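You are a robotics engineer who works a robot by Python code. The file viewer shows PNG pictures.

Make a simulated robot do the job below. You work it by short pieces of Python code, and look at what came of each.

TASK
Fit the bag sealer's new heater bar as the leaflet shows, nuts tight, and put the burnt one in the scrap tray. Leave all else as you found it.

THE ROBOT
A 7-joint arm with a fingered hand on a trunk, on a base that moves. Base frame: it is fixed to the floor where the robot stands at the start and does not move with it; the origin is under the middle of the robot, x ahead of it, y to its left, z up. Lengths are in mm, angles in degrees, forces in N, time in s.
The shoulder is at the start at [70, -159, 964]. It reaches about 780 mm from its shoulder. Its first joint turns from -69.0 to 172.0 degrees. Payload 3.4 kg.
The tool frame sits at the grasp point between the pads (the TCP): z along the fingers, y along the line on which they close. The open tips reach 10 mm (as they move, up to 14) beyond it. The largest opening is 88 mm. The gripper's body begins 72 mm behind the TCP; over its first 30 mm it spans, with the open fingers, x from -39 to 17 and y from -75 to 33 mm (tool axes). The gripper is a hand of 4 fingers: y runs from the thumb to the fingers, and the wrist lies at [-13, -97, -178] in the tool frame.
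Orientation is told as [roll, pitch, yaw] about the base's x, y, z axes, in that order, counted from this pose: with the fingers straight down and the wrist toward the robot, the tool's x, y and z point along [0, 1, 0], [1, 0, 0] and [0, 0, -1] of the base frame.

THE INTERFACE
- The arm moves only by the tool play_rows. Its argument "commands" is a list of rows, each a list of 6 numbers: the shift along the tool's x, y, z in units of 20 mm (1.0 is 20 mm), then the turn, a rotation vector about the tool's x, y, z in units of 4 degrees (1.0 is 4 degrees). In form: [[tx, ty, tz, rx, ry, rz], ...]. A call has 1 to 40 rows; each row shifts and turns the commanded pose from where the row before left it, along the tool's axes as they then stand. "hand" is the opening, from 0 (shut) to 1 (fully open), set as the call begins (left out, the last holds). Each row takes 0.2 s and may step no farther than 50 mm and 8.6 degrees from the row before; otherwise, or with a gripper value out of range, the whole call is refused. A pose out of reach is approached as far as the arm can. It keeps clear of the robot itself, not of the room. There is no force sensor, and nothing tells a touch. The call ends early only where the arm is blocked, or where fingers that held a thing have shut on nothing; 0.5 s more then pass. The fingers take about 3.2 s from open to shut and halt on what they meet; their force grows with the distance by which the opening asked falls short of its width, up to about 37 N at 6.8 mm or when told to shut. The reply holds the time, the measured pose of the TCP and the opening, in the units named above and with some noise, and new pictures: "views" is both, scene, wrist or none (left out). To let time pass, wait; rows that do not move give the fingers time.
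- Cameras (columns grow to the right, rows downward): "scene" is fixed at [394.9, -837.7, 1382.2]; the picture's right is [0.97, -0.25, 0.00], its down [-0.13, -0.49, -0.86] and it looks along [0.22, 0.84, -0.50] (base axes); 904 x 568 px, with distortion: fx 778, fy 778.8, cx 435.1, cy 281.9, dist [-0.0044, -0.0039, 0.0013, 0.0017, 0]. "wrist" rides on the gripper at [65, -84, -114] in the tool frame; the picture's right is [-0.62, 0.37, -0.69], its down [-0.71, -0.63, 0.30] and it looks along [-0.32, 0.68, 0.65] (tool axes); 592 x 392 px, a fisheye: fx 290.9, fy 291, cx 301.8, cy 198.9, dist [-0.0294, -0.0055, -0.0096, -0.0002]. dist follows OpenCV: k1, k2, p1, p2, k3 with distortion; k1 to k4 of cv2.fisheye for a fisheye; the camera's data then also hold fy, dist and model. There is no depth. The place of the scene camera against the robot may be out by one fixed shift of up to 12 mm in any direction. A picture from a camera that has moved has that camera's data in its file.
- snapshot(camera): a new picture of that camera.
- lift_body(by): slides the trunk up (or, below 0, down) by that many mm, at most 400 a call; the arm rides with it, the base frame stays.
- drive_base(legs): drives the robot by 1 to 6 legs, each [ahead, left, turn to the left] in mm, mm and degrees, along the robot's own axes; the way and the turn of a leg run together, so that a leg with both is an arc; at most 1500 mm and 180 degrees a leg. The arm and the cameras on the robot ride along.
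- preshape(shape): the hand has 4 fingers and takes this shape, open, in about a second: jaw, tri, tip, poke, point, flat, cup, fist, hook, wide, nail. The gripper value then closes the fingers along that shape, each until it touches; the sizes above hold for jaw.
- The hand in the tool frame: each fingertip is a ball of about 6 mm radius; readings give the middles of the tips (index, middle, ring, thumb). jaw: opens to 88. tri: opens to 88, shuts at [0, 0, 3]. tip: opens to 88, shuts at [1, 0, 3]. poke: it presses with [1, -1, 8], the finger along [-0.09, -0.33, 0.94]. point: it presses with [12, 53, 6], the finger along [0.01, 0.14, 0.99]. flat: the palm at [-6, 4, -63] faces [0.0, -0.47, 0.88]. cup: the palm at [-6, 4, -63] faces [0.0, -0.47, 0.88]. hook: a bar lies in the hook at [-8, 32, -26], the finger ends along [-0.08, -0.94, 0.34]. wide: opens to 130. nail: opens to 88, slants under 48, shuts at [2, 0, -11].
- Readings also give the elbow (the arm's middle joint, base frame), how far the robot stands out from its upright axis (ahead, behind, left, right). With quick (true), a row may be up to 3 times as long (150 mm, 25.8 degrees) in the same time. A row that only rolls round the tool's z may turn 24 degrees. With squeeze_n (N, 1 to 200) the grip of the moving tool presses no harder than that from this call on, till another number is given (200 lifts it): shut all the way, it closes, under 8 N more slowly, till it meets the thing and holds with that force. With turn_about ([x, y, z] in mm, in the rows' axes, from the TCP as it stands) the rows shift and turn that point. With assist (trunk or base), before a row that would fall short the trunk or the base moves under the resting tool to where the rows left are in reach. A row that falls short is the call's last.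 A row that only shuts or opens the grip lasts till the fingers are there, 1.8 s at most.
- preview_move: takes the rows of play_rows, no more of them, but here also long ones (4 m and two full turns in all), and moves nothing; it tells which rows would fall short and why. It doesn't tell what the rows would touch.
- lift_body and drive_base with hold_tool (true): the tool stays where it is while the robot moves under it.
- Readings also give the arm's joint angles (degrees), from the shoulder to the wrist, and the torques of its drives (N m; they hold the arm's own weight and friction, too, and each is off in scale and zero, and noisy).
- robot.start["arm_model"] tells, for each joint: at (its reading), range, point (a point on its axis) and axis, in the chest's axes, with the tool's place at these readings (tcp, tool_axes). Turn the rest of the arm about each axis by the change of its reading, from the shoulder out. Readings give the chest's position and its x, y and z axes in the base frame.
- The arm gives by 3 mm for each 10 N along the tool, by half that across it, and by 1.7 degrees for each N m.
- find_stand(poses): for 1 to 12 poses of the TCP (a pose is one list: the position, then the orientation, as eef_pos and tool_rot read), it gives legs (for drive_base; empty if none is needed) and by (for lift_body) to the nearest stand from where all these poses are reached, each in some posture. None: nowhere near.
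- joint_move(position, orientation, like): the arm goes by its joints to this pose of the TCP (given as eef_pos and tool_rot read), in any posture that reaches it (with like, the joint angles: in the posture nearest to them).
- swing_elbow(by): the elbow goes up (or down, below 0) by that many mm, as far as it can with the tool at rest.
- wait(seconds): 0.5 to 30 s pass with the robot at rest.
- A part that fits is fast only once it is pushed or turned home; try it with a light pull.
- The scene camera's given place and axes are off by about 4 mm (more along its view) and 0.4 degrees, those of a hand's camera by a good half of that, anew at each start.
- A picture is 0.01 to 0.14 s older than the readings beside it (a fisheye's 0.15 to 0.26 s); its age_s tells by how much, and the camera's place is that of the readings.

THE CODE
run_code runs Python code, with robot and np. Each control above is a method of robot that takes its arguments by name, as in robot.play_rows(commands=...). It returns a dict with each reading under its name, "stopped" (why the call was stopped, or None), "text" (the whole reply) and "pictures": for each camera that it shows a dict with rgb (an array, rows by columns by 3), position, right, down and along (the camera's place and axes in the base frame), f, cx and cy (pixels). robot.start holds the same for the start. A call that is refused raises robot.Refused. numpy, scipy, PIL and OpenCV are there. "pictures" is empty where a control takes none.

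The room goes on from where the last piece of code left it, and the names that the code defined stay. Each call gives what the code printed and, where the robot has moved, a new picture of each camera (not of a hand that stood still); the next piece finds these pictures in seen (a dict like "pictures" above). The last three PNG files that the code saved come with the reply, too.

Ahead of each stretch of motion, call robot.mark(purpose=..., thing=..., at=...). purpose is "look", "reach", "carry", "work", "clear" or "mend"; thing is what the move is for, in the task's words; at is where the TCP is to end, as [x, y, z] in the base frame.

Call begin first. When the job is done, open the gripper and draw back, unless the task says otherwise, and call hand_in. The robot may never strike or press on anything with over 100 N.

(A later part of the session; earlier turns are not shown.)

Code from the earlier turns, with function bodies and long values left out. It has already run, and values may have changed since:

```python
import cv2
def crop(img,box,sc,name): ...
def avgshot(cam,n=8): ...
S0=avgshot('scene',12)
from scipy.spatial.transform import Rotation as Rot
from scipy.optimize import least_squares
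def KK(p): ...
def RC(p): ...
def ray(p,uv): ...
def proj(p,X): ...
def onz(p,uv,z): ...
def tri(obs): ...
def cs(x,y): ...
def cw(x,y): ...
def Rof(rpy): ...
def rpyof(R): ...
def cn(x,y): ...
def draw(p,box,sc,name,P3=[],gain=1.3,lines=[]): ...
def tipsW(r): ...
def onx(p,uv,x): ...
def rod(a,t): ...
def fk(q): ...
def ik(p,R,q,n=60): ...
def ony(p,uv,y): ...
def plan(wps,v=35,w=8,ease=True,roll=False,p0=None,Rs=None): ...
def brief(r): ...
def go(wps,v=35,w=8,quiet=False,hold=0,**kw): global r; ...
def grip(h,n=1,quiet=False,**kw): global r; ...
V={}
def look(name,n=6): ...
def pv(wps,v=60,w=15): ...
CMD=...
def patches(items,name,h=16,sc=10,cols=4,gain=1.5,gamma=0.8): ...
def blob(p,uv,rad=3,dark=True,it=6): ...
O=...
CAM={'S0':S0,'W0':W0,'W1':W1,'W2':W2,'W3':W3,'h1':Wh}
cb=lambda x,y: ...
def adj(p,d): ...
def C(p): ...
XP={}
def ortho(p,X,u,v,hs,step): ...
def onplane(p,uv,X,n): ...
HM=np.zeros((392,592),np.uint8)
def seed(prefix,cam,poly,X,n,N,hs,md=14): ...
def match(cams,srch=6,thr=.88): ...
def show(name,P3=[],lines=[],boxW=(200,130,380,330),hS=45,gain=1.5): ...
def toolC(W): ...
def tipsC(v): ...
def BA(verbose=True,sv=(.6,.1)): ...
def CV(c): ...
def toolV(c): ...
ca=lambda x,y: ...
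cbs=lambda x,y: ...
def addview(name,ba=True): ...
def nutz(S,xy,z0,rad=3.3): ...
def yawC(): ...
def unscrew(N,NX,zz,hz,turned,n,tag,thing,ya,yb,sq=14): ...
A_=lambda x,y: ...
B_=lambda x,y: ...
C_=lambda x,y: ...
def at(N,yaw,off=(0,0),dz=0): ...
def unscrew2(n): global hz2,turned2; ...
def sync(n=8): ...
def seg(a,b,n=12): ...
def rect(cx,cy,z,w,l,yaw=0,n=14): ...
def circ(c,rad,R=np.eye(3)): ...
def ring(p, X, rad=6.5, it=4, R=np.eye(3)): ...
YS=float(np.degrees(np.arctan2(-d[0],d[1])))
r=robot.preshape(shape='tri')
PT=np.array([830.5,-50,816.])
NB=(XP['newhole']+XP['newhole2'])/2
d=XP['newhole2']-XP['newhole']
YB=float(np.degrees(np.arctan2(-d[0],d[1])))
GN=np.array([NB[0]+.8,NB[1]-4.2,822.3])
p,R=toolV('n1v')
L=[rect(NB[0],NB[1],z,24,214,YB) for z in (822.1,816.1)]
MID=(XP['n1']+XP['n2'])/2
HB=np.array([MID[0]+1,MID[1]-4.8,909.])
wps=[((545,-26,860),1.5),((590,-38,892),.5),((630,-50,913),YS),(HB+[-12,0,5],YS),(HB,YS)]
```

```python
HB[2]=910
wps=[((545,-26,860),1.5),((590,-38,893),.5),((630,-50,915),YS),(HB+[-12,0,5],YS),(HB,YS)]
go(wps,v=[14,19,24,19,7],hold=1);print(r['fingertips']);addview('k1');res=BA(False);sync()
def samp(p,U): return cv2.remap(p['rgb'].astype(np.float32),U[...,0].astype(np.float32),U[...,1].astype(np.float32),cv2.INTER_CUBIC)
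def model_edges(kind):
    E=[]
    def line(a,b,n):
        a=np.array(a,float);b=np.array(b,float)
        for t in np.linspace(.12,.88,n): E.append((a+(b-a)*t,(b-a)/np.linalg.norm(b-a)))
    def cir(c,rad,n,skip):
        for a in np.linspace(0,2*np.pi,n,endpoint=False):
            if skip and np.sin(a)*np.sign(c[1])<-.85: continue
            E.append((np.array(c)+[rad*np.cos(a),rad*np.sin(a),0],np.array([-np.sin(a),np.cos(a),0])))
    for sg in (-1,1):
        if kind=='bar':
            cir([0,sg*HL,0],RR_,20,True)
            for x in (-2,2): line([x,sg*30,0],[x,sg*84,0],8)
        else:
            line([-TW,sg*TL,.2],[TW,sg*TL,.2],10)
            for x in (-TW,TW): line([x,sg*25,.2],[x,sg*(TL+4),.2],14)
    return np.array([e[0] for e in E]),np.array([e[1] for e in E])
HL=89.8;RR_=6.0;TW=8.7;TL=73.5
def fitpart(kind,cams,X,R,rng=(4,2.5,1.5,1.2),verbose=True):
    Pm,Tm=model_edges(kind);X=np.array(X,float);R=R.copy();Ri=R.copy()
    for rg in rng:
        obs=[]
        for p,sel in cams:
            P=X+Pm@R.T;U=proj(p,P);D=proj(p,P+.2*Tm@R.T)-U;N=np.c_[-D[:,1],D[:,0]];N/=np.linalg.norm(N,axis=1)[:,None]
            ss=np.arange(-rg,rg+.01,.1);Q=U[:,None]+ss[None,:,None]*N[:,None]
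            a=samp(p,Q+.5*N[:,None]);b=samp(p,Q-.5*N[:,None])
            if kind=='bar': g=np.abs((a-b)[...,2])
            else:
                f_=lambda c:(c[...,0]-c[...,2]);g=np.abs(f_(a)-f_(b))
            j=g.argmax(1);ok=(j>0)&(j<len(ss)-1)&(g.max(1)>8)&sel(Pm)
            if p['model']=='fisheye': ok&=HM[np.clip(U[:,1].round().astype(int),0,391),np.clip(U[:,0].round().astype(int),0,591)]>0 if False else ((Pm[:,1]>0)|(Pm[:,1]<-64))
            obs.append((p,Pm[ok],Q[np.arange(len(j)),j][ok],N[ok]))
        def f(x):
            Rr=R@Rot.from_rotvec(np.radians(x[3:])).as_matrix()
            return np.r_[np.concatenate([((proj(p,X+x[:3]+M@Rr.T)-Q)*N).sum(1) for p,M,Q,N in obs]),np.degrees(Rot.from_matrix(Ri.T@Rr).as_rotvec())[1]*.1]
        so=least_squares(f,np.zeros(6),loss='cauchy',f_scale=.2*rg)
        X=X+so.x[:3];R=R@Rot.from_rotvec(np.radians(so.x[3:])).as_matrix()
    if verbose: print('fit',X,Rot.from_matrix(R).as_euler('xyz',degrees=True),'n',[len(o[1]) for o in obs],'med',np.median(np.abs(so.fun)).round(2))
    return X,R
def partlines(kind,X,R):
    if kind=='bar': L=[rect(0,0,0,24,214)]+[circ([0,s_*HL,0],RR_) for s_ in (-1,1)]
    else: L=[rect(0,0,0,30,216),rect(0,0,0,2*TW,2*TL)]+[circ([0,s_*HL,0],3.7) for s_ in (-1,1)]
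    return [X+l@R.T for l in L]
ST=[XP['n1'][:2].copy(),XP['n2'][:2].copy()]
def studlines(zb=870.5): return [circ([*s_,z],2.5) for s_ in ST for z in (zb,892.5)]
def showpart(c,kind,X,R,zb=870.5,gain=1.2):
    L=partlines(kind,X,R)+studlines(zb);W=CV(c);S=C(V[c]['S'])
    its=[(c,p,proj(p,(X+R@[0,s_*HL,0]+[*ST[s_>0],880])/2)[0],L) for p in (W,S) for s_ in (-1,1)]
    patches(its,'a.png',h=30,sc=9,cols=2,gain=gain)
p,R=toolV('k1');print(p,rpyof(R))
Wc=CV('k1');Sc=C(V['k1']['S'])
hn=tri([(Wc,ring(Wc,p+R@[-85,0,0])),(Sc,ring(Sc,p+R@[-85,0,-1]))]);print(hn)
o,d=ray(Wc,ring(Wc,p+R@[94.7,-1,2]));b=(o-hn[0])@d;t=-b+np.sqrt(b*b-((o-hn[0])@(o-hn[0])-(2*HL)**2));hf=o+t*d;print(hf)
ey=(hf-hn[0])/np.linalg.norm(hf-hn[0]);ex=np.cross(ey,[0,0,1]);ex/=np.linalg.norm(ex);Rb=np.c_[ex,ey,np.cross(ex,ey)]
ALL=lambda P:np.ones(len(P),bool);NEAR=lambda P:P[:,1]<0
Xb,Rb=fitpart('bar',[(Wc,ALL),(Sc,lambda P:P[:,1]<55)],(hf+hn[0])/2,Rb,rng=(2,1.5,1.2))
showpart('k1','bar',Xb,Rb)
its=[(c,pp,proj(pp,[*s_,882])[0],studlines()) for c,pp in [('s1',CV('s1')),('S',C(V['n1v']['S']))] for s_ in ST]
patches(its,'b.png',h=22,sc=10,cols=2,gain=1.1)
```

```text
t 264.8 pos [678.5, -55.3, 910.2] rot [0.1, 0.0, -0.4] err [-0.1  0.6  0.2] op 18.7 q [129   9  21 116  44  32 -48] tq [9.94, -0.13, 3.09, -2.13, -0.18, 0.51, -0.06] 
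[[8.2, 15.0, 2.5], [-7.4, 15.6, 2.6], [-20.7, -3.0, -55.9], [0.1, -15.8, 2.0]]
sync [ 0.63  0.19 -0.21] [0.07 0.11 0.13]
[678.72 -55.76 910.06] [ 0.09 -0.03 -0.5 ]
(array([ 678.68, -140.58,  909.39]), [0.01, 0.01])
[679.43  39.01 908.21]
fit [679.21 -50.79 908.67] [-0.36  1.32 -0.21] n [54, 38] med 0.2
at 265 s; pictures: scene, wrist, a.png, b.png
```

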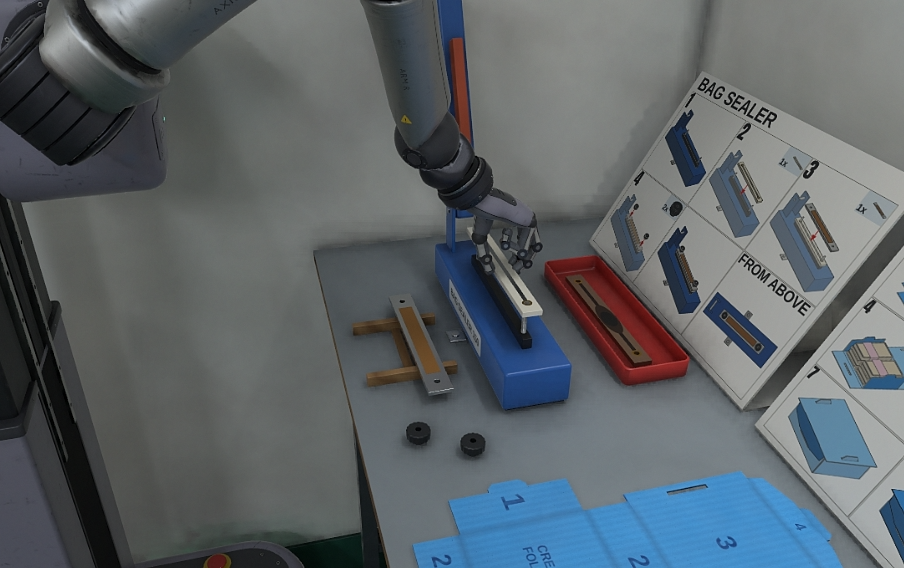

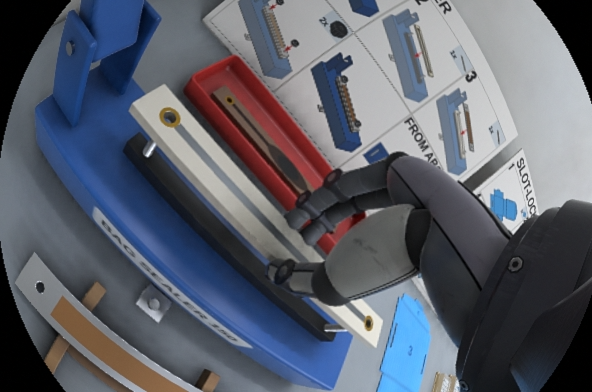

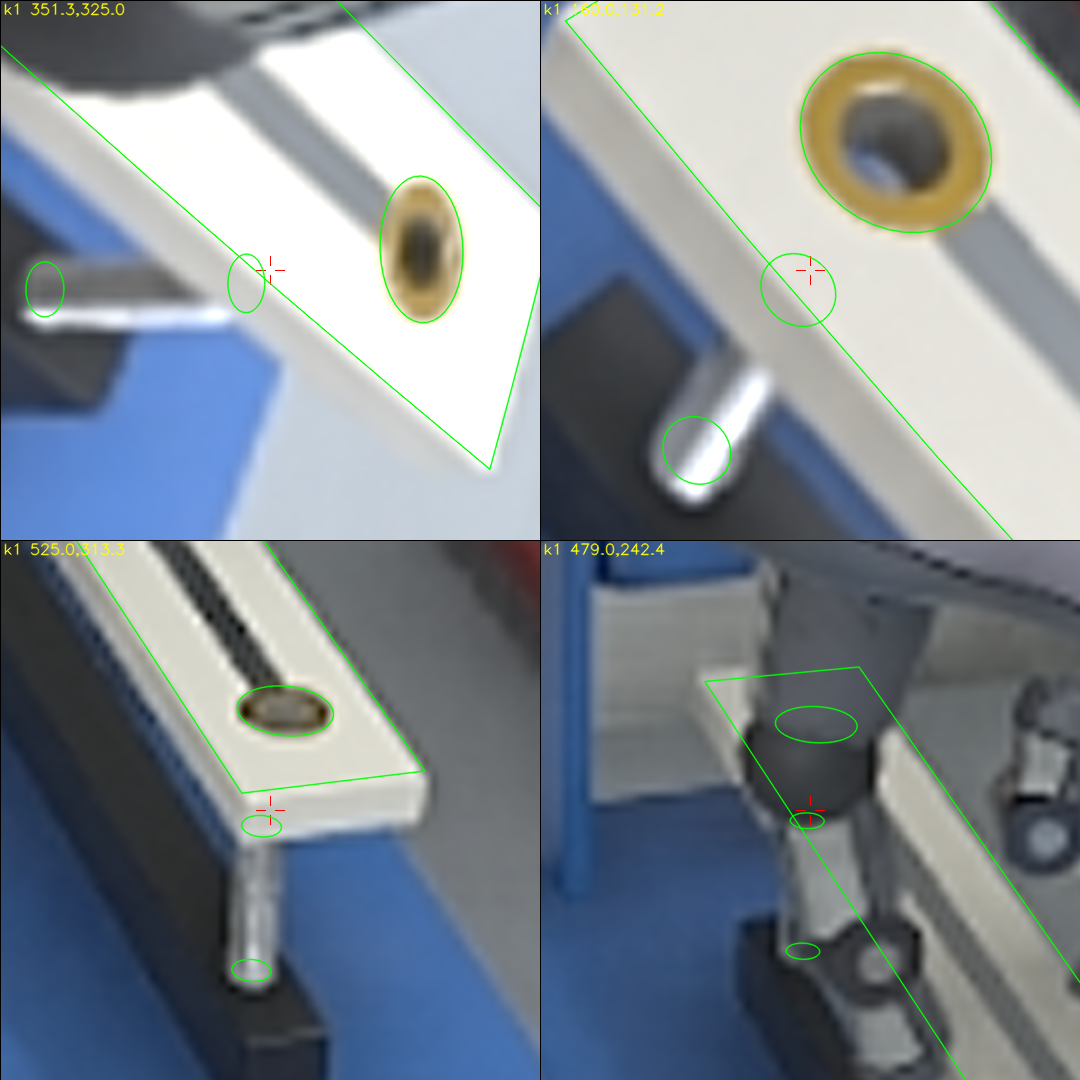

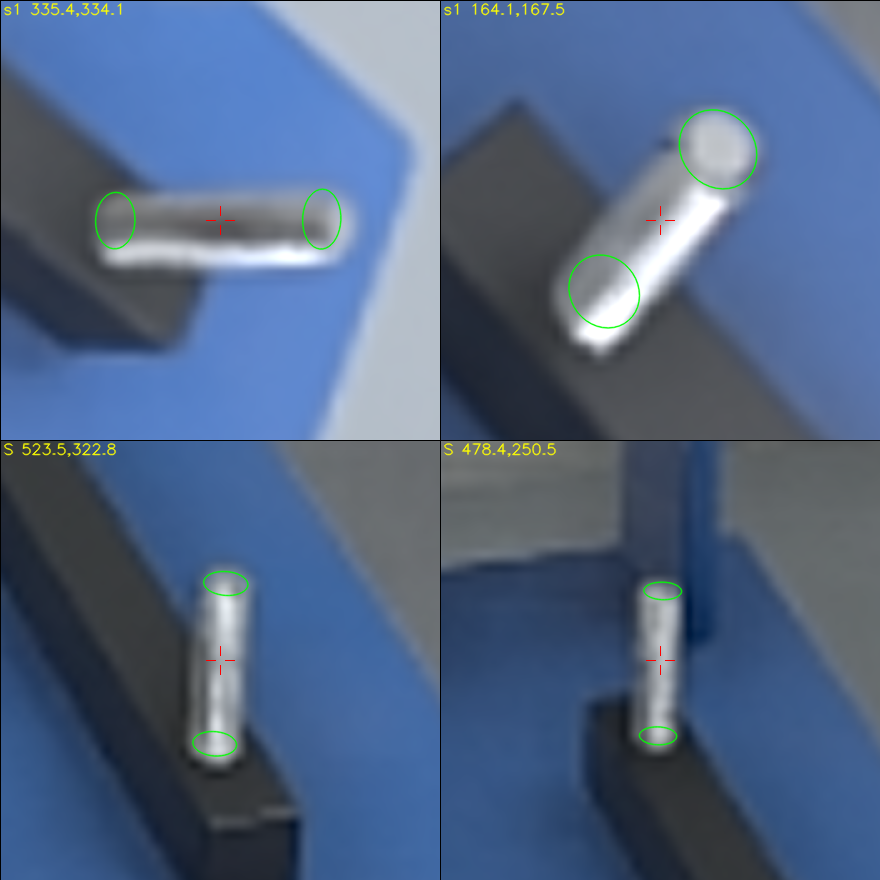

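```python
ST=[np.array([676.6,-140.9]),np.array([678.5,38.7])]
SM=(ST[0]+ST[1])/2;YS=float(np.degrees(np.arctan2(-(ST[1]-ST[0])[0],(ST[1]-ST[0])[1])))
def align(X,R,ztop,kp=.6):
    e=Rot.from_matrix(R).as_euler('xyz',degrees=True)
    D=Rot.from_euler('xyz',[0,e[1]*(1-kp),YS],degrees=True).as_matrix()@R.T
    return np.array([*SM,ztop])+D@(CMD['p']-X),D@CMD['R'],np.array([*SM,ztop]),D@R
def holes(X,R): return [((X+R@[0,s_*HL,0])-[*ST[s_>0],0]).round(2) for s_ in (-1,1)]
p,R,Xe,Re=align(Xb,Rb,901)
go([(p,R)],v=3,hold=1);addview('k2');res=BA(False)
Xb,Rb=fitpart('bar',[(CV('k2'),ALL),(C(V['k2']['S']),lambda P:P[:,1]<55)],Xe,Re,rng=(2.2,1.5,1.2));print(holes(Xb,Rb),XP['n1'],XP['n2'])
showpart('k2','bar',Xb,Rb)
```

```text
t 265.7 pos [677.2, -56.7, 902.8] rot [0.3, -0.6, -0.9] err [-0.3 -0.7  0.7] op 18.7 q [127  10  22 116  41  34 -46] tq [9.26, 0.6, 3.04, -1.92, -0.3, 0.5, -0.03] 
fit [675.39 -52.16 905.44] [ 1.86 -0.45  0.65] n [36, 39] med 0.2
[array([ -0.17,  -1.  , 902.53]), array([ -4.16,  -1.11, 908.35])] [ 676.67 -140.77  897.36] [678.47  38.64 897.19]
at 266 s; pictures: scene, wrist, a.png
```

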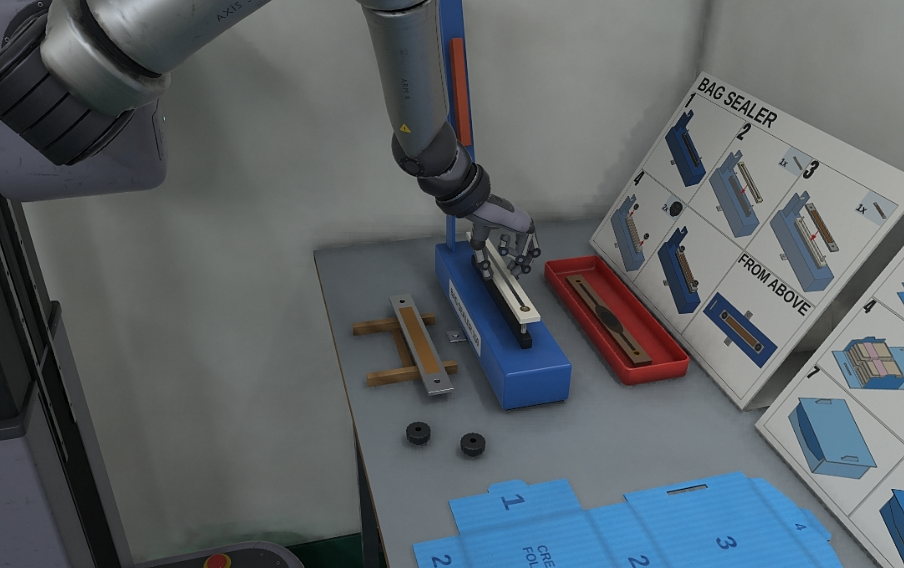

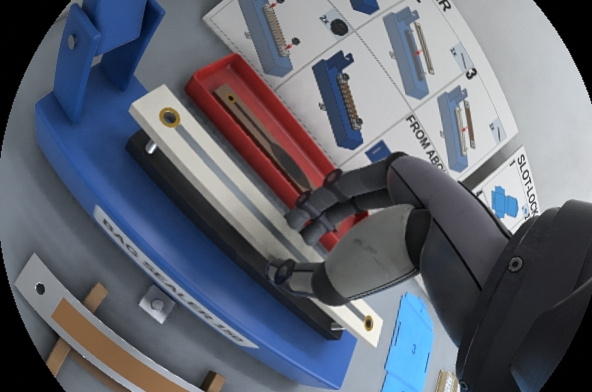

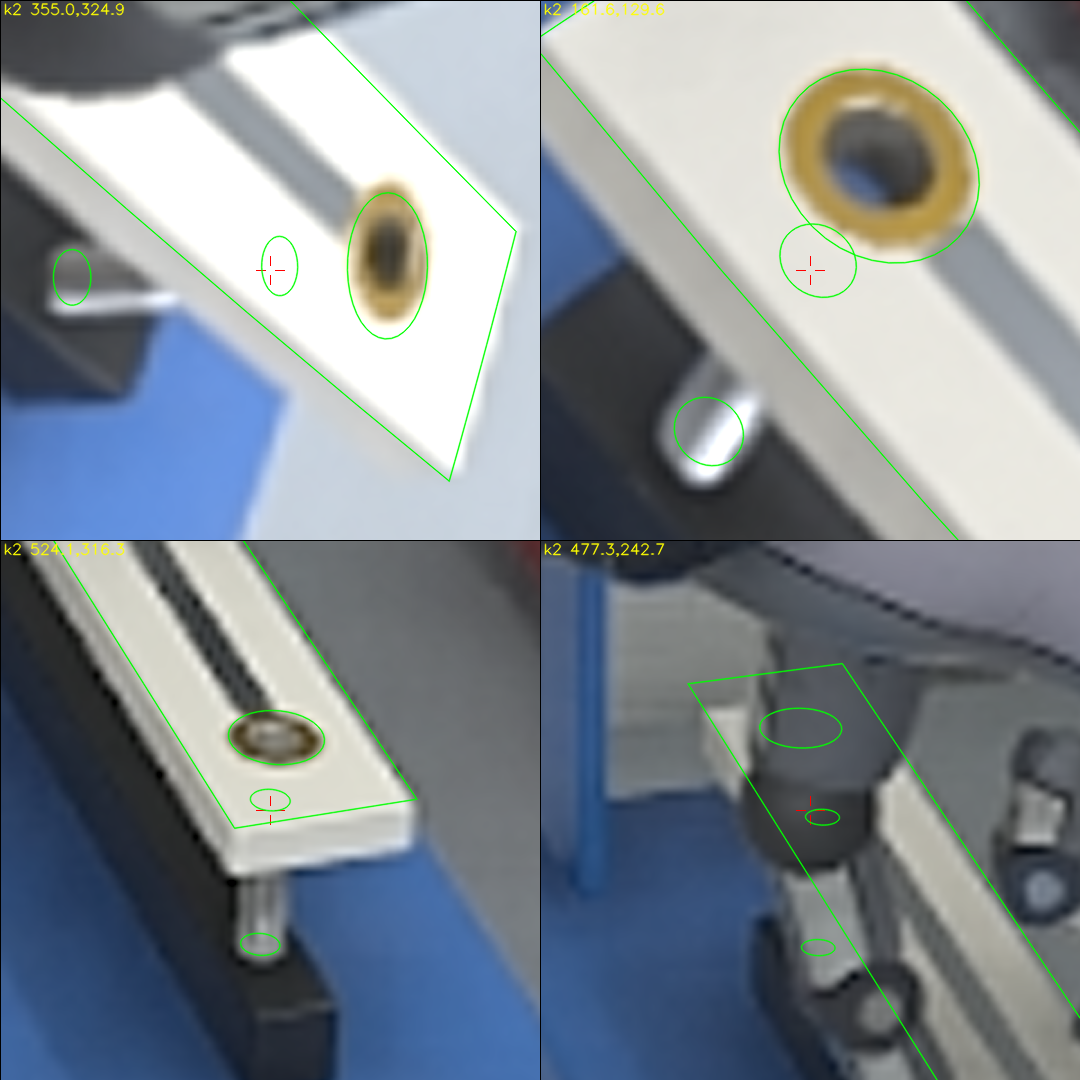

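```python
def barpose(c,Xi,Ri):
    Wc=CV(c);Sc=C(V[c]['S'])
    hn=tri([(Wc,ring(Wc,Xi+Ri@[0,-HL,0])),(Sc,ring(Sc,Xi+Ri@[0,-HL,0]))])
    o,d=ray(Wc,ring(Wc,Xi+Ri@[0,HL,0]));b=(o-hn[0])@d;t=-b+np.sqrt(b*b-((o-hn[0])@(o-hn[0])-(2*HL)**2));hf=o+t*d;print('rings',hn,hf)
    ey=(hf-hn[0])/np.linalg.norm(hf-hn[0]);ex=np.cross(ey,Ri[:,2]);ex/=np.linalg.norm(ex)
    return fitpart('bar',[(Wc,ALL),(Sc,lambda P:P[:,1]<55)],(hf+hn[0])/2,np.c_[ex,ey,np.cross(ex,ey)],rng=(1.5,1.2,1.2))
def carry(c0,c1,X,R):
    a,b=CV(c0),CV(c1);D=RC(b)@RC(a).T;return b['position']+D@(X-a['position']),D@R
X1,R1=barpose('k1',np.array([679.2,-50.8,908.7]),Rot.from_euler('xyz',[-.36,1.3,-.21],degrees=True).as_matrix())
Xi,Ri=carry('k1','k2',X1,R1);print('rigid',holes(Xi,Ri))
Xb,Rb=barpose('k2',Xi,Ri);print(holes(Xb,Rb),toolV('k2')[0],toolV('k1')[0],CMD['p'],V['k1']['p'])
showpart('k2','bar',Xb,Rb)
```

```text
rings (array([ 678.74, -140.7 ,  909.29]), [0.01, 0.01]) [679.02  38.89 908.72]
fit [679.28 -50.75 908.57] [-0.41  1.42 -0.25] n [54, 38] med 0.22
rigid [array([  0.46,   0.54, 903.19]), array([  0.55,   0.53, 902.97])]
rings (array([ 676.85, -141.21,  902.43]), [0.61, 0.61]) [675.75  38.32 907.  ]
fit [675.86 -51.82 904.78] [ 1.6  -1.38  0.44] n [37, 39] med 0.18
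[array([  0.  ,  -0.68, 902.28]), array([ -3.39,  -0.76, 907.28])] [677.42 -55.58 904.56] [678.69 -55.77 910.09] [677.53 -56.03 902.08] [678.61 -55.9  910.  ]
at 266 s; pictures: a.png
```

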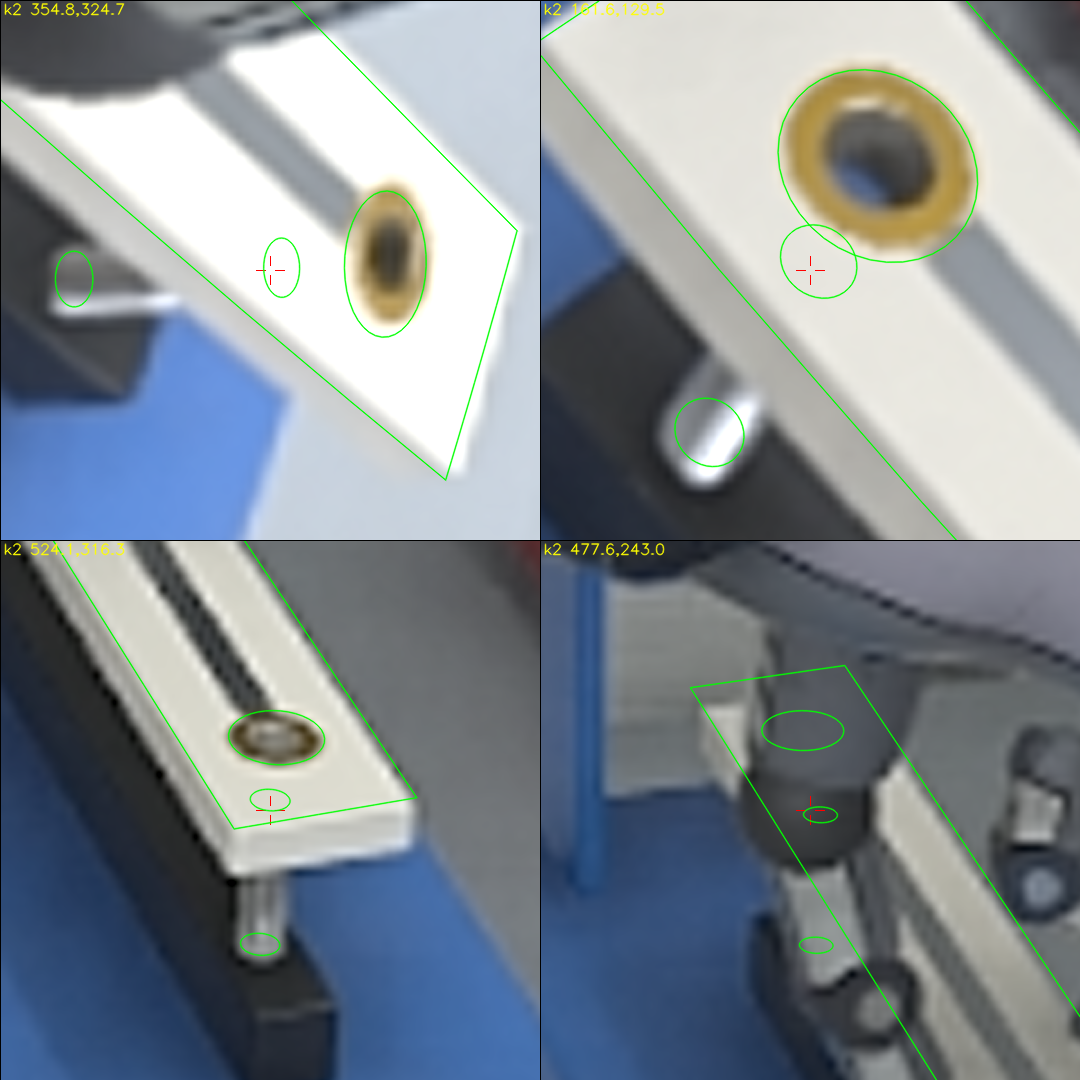

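```python
r=robot.wait(seconds=.5);brief(r);addview('k3');res=BA(False)
Xi,Ri=carry('k1','k3',X1,R1);print('rigid',holes(Xi,Ri))
Xb,Rb=barpose('k3',Xi,Ri);print(holes(Xb,Rb),toolV('k3')[0],CMD['p'])
showpart('k3','bar',Xb,Rb)
```

```text
t 266.2 pos [677.0, -56.7, 902.6] rot [0.4, -0.6, -0.9] err [-0.5 -0.7  0.5] op 18.7 q [127  10  22 116  41  34 -46] tq [9.77, 0.5, 2.81, -2.17, -0.22, 0.44, -0.09] 
rigid [array([ -0.33,   0.65, 901.76]), array([ -0.1 ,   0.64, 901.73])]
rings (array([ 676.39, -141.02,  901.45]), [0.14, 0.14]) [675.49  38.54 905.34]
fit [676.28 -51.26 903.02] [0.94 1.97 0.09] n [54, 39] med 0.28
[array([ -0.23,  -0.14, 901.54]), array([ -2.31,  -0.17, 904.49])] [676.69 -55.49 903.33] [677.53 -56.03 902.08]
at 266 s; pictures: scene, wrist, a.png
```

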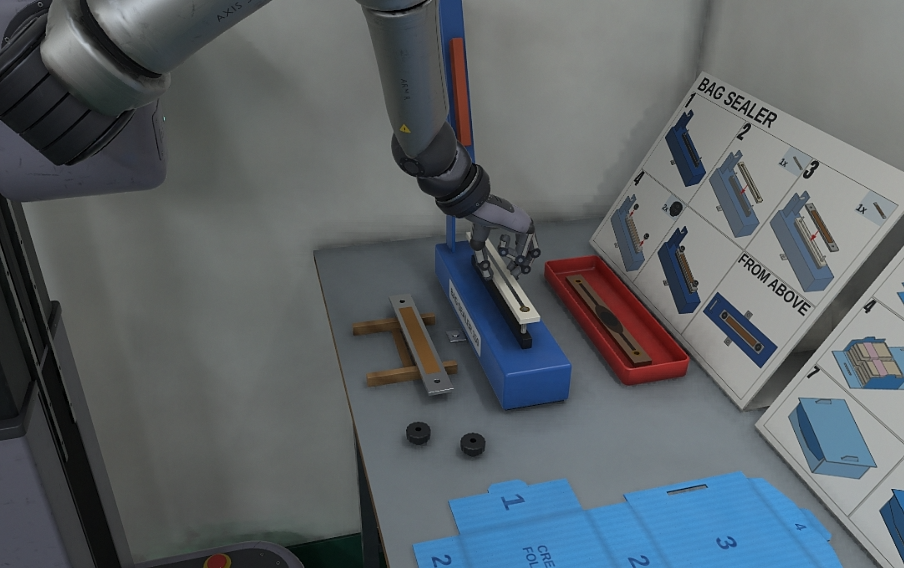

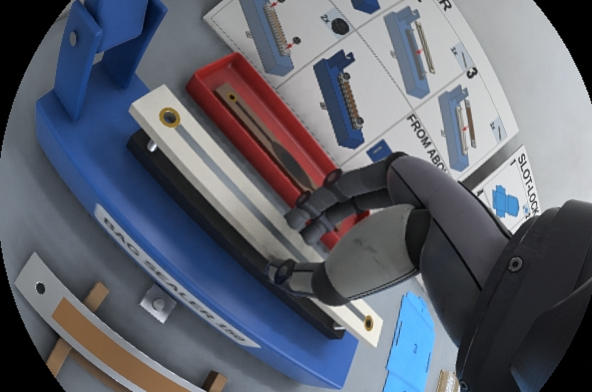

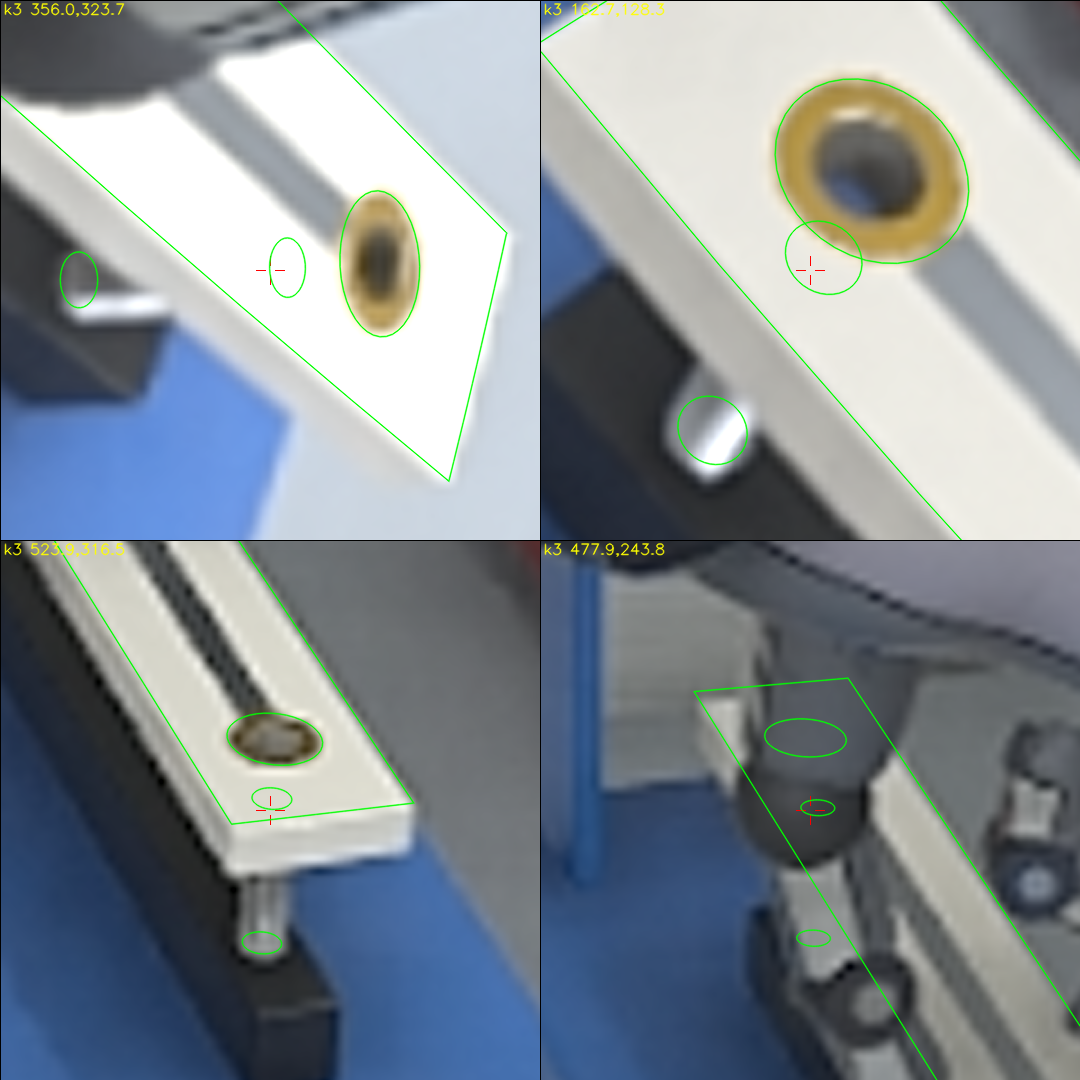

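```python
def edge1(p,P0,P1,ch,n=61,lin=False):
    Q=np.linspace(P0,P1,n);g=ch(samp(p,proj(p,Q)[None])[0])
    if lin: g=(g/255)**2.2
    a,b=g[:6].mean(),g[-6:].mean();t=np.clip((g-a)/(b-a),-.2,1.2);return 1-t.mean()
def ringfit(p,c,R):
    A=np.linspace(-.9,np.pi+.9,40);pts_=[]
    for a in A:
        u=R@[np.cos(a),np.sin(a),0];rr=4.5+3*edge1(p,c+4.5*u,c+7.5*u,lambda c_:c_[:,2]);pts_.append([rr*np.cos(a),rr*np.sin(a)])
    pts_=np.array(pts_);so=least_squares(lambda x:np.linalg.norm(pts_-x[:2],axis=1)-x[2],[0,0,6]);return so.x,so.fun.std()
d=XP['newhole2']-XP['newhole'];Rn=Rot.from_euler('z',np.arctan2(-d[0],d[1])).as_matrix();Xn=(XP['newhole2']+XP['newhole'])/2
np.set_printoptions(precision=3)
for c in ('n1v','c4'): print(c,ringfit(CV(c),XP['newhole2'],Rn))
Rs_=Rot.from_euler('z',YS,degrees=True).as_matrix()
def faredge(p,hf,R,xs): return [round(11+12*edge1(p,hf+R@[x,11,0],hf+R@[x,23,0],lambda c_:c_[:,0]),2) for x in xs]
print('S0 far edge',faredge(C(S0),XP['newhole2'],Rn,(-9,-8,-7,0,5)))
for c,zs in (('k3',(901,902.5,904)),('k1',(908,909.5,911))):
    u=ring(CV(c),[678,38.7,zs[1]])
    for z in zs:
        hf=onz(CV(c),u,z);print(c,hf,ringfit(CV(c),hf,Rs_),faredge(C(V[c]['S']),hf,Rs_,(-10,-9.5,-9,-8.5)))
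np.set_printoptions(precision=2)
```

```text
n1v (array([0.001, 0.061, 5.82 ]), np.float64(0.0574875702539247))
c4 (array([-0.008,  0.052,  5.827]), np.float64(0.03691676704359297))
S0 far edge [np.float32(17.03), np.float32(16.76), np.float32(16.81), np.float32(17.24), np.float32(17.46)]
k3 [678.87   39.555 901.   ] (array([-0.001,  0.021,  5.973]), np.float64(0.07054726652102306)) [np.float32(21.22), np.float32(22.03), np.float32(22.67), np.float32(23.27)]
k3 [677.701  39.201 902.5  ] (array([-0.002,  0.017,  5.889]), np.float64(0.06685511944999284)) [np.float32(17.4), np.float32(17.69), np.float32(18.34), np.float32(18.61)]
k3 [676.532  38.847 904.   ] (array([-0.002,  0.014,  5.806]), np.float64(0.06357021477770929)) [np.float32(15.25), np.float32(15.09), np.float32(14.9), np.float32(14.98)]
k1 [679.633  39.07  908.   ] (array([-0.003,  0.051,  5.894]), np.float64(0.0567238613857056)) [np.float32(20.55), np.float32(19.65), np.float32(19.46), np.float32(21.11)]
k1 [678.486  38.72  909.5  ] (array([-0.002,  0.047,  5.813]), np.float64(0.0526601988144985)) [np.float32(18.24), np.float32(18.23), np.float32(18.19), np.float32(17.75)]
k1 [677.34  38.37 911.  ] (array([-0.001,  0.044,  5.734]), np.float64(0.049368531671315795)) [np.float32(15.68), np.float32(15.57), np.float32(15.4), np.float32(15.36)]
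at 266 s; pictures: none, as the robot has not moved
```

```python
def from_holes(hn,hf,pitch=0):
    hn=np.array(hn,float);hf=np.array(hf,float);ey=(hf-hn)/np.linalg.norm(hf-hn);ex=np.cross(ey,[np.sin(np.radians(pitch)),0,1]);ex/=np.linalg.norm(ex);return (hn+hf)/2,np.c_[ex,ey,np.cross(ex,ey)]
def barholes(c,Xi,Ri):
    Wc=CV(c);Sc=C(V[c]['S'])
    hn=tri([(Wc,ring(Wc,Xi+Ri@[0,-HL,0])),(Sc,ring(Sc,Xi+Ri@[0,-HL,0]))])
    hf=Xi+Ri@[0,HL,0];u=ring(Wc,hf)
    for _ in range(3):
        hf=onz(Wc,u,hf[2]);rr=ringfit(Wc,hf,Rs_)[0][2];hf=Wc['position']+(hf-Wc['position'])*5.83/rr
    print('tri res',hn[1]);return from_holes(hn[0],hf)
Xb,Rb=from_holes([676.39,-141.0,901.5],[677.1,38.8,903.3])
p,R,Xe,Re=align(Xb,Rb,900.5)
robot.mark(purpose='carry',thing='new heater bar, onto the studs',at=[p[0],p[1],876.5])
go([(p,R),(p-[0,0,6],R)],v=1.5,hold=3);print(r['fingertips']);addview('k4');res=BA(False)
Xi,Ri=carry('k3','k4',Xb,Rb);print('rigid',holes(Xi,Ri))
X4,R4=barholes('k4',Xi,Ri);print(holes(X4,R4),toolV('k4')[0])
showpart('k4','bar',X4,R4)
```

```text
t 268.1 pos [679.7, -54.4, 898.8] rot [0.0, -0.8, -1.4] err [1.4 1.6 4.6] op 19.6 q [126   9  22 115  42  34 -46] tq [5.62, -0.64, 1.82, -0.06, 0.14, -0.43, -0.15] 
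[[7.2, 15.1, 2.0], [-8.6, 14.9, 2.6], [-20.7, -3.0, -55.9], [0.9, -15.7, 2.9]]
rigid [array([  0.17,   0.27, 898.49]), array([  0.67,   0.25, 898.96])]
tri res [0.02, 0.02]
[array([ -2.16,   0.18, 900.54]), array([  0.96,   0.11, 902.14])] [677.87 -55.2  899.69]
at 268 s; pictures: scene, wrist, a.png
```

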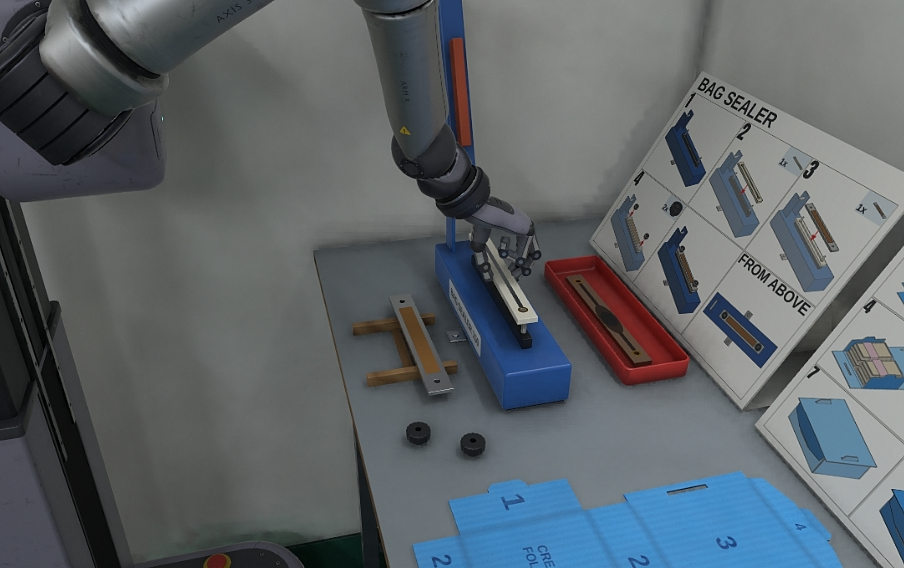

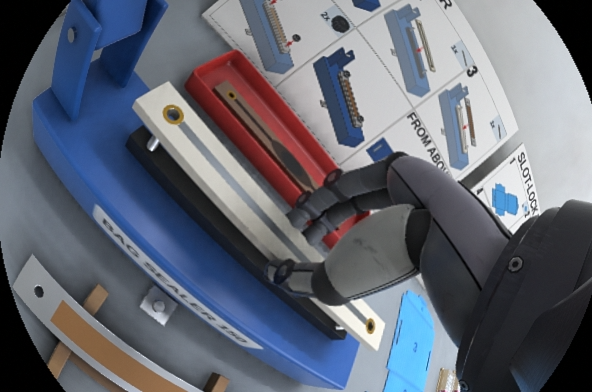

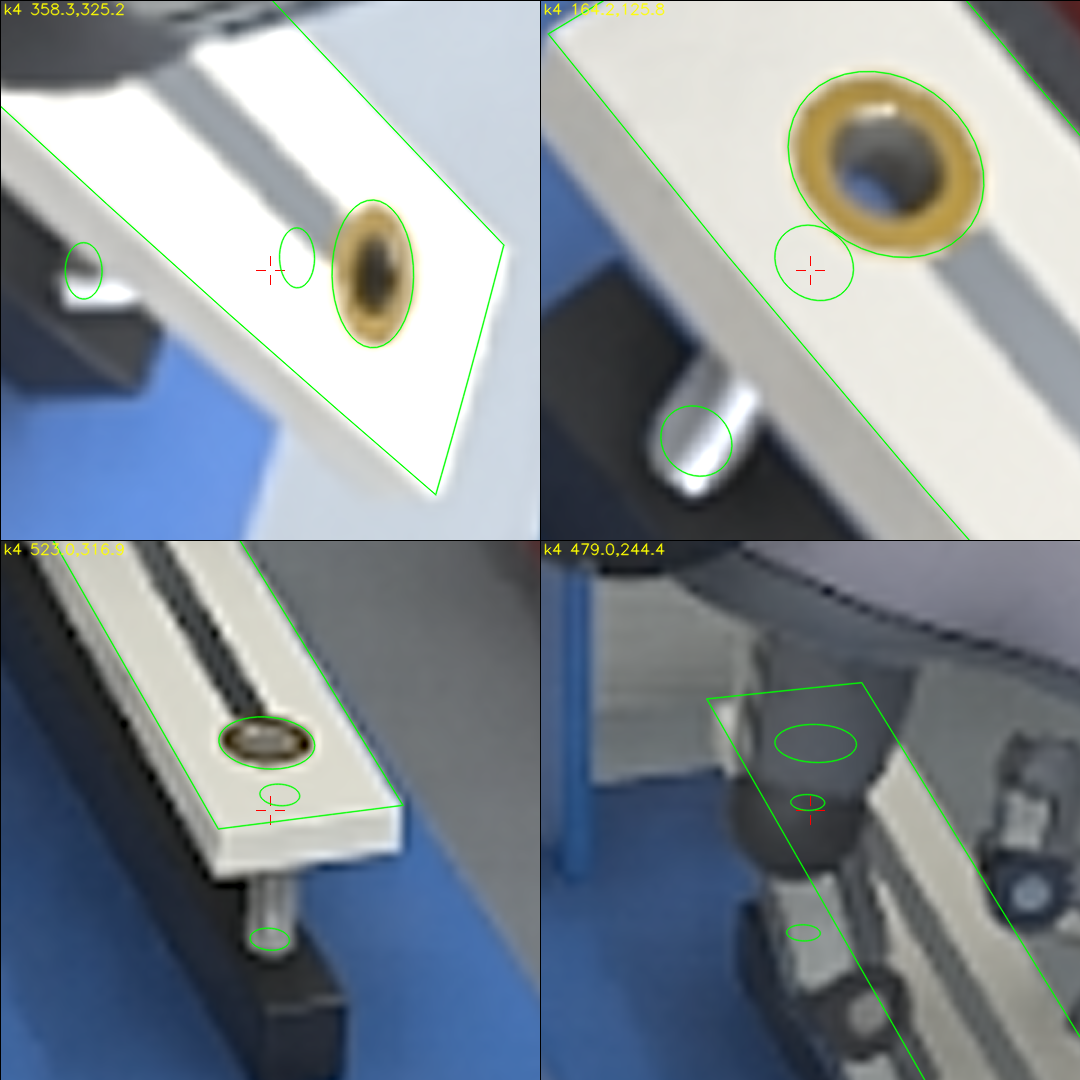

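```python
robot.mark(purpose='mend',thing='new heater bar, onto the studs',at=list(CMD['p']+[0,0,8]))
Rz=lambda a:Rot.from_euler('z',a,degrees=True).as_matrix()
p0=CMD['p'].copy();Rc=CMD['R'].copy()
go([(p0+[0,0,6],Rc),(p0+[0,0,8],Rz(1.1)@Rc)],v=3,hold=3);print(r['fingertips']);addview('k5');res=BA(False)
X4,R4=from_holes([*(ST[0]+[-2.16,.18]),900.5],[*(ST[1]+[2.1,.3]),900.6])
Xi,Ri=carry('k4','k5',X4,R4);print('rigid',holes(Xi,Ri))
X5,R5=barholes('k5',Xi,Ri);print(holes(X5,R5),toolV('k5')[0])
for c,X,R in (('k4',X4,R4),('k5',X5,R5)):
    u=ring(CV(c),X+R@[0,HL,0])
    for z in (900.5,901.5,902.5,903.5):
        hf=onz(CV(c),u,z);print(c,hf,ringfit(CV(c),hf,Rs_)[0][2].round(3),np.round(faredge(C(V[c]['S']),hf,Rs_,(-11,-10.5,-10,-9.5)),1))
showpart('k5','bar',X5,R5)
```

```text
t 269.6 pos [677.3, -55.3, 903.7] rot [0.1, -0.7, -0.4] err [-1.   0.7  1.5] op 18.8 q [127   9  21 116  42  33 -46] tq [9.82, 0.73, 2.65, -2.35, -0.26, 0.37, -0.1] 
[[8.7, 15.2, 2.9], [-7.0, 15.4, 3.0], [-20.7, -3.0, -55.9], [0.9, -15.7, 2.9]]
rigid [array([ -1.98,   0.74, 903.62]), array([ -0.84,   0.72, 903.77])]
tri res [0.11, 0.11]
[array([ -1.09,   0.94, 902.09]), array([ -1.83,   0.93, 903.18])] [676.6  -54.75 902.81]
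k4 [680.83  39.   900.5 ] 5.926 [18.4 19.6 20.6 21.3]
k4 [680.01  38.78 901.5 ] 5.867 [15.4 16.  17.  17.8]
k4 [679.2   38.56 902.5 ] 5.809 [13.4 13.7 14.  14.4]
k4 [678.39  38.34 903.5 ] 5.752 [11.5 12.1 12.4 12.5]
k5 [678.79  40.23 900.5 ] 5.986 [20.1 20.2 21.3 22.4]
k5 [678.   40.  901.5] 5.926 [19.3 18.7 18.6 19.1]
k5 [677.21  39.76 902.5 ] 5.869 [17.3 17.3 17.  16.7]
k5 [676.42  39.52 903.5 ] 5.812 [15.  15.3 15.6 15.6]
at 270 s; pictures: scene, wrist, a.png
```

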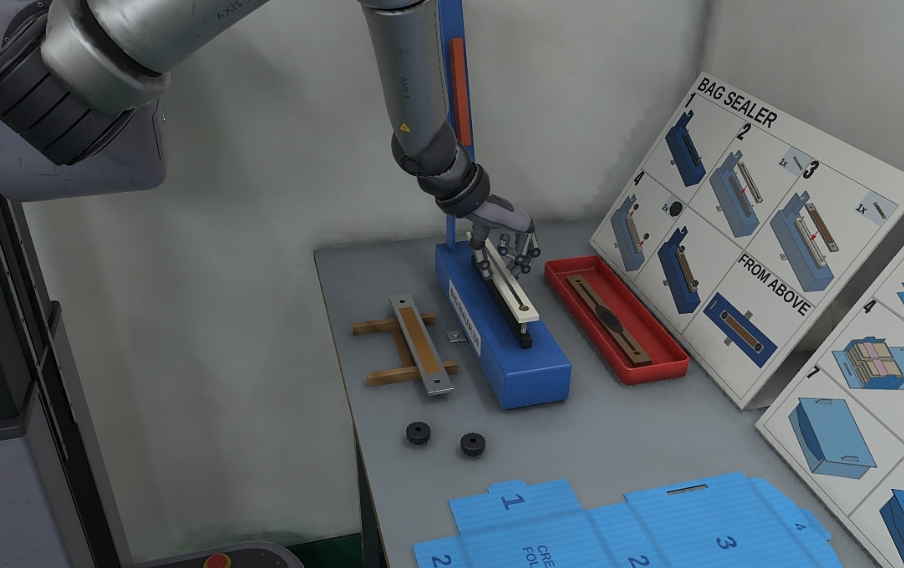

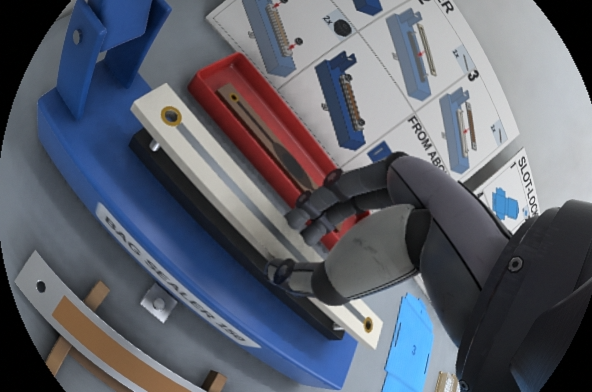

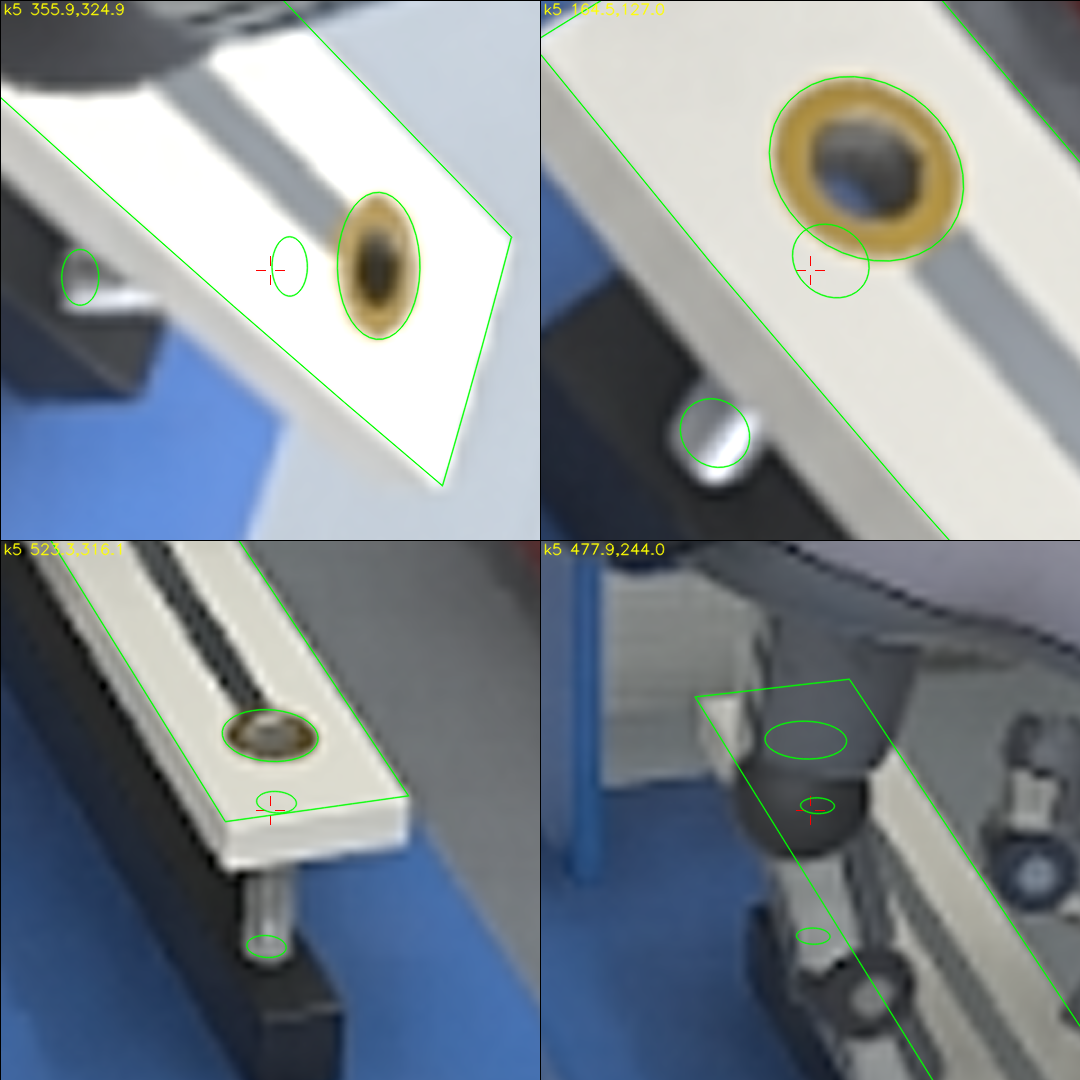

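```python
def meas(c,c0,X,R,fz=-.9):
    addview(c);BA(False)
    Xi,Ri=carry(c0,c,X,R)
    Wc=CV(c);Sc=C(V[c]['S'])
    X2,R2=barholes(c,Xi,Ri);hn=X2+R2@[0,-HL,0];hf=X2+R2@[0,HL,0];u=proj(Wc,hf)[0];hf=onz(Wc,u,hf[2]+fz)
    X2,R2=from_holes(hn,hf);print('rigid',holes(Xi,Ri),'\nmeas',holes(X2,R2),'tool',toolV(c)[0],'edge',np.round(faredge(Sc,hf,Rs_,(-11,-10.5,-10,-9.5)),1))
    showpart(c,'bar',X2,R2);return X2,R2
X5,R5=from_holes([*(ST[0]+[-1.09,.94]),902.1],[677.35,39.7,902.3])
robot.mark(purpose='carry',thing='new heater bar, onto the studs',at=[CMD['p'][0]+1,CMD['p'][1]-1,876.5])
p0=CMD['p'].copy();Rc=CMD['R'].copy()
go([(p0+[1.0,-.9,0],Rc),(p0+[1.0,-.9,-1.2],Rc)],v=2,hold=3);print(r['fingertips'])
X6,R6=meas('k6','k5',X5,R5)
```

```text
t 270.6 pos [677.3, -57.5, 901.6] rot [0.1, -0.7, -0.4] err [-2.  -0.6  0.6] op 18.8 q [127  10  21 116  41  33 -46] tq [9.49, -0.28, 2.87, -2.13, -0.19, 0.45, -0.1] 
[[8.7, 15.2, 2.9], [-7.0, 15.4, 3.0], [-20.7, -3.0, -55.9], [0.9, -15.7, 2.9]]
tri res [0.01, 0.01]
rigid [array([ -0.06,  -1.21, 901.49]), array([  0.05,  -1.22, 901.75])] 
meas [array([ -0.14,  -1.08, 901.38]), array([  0.09,  -1.1 , 901.73])] tool [677.7  -56.92 902.24] edge [17.8 17.7 17.4 17.6]
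at 271 s; pictures: scene, wrist, a.png
```

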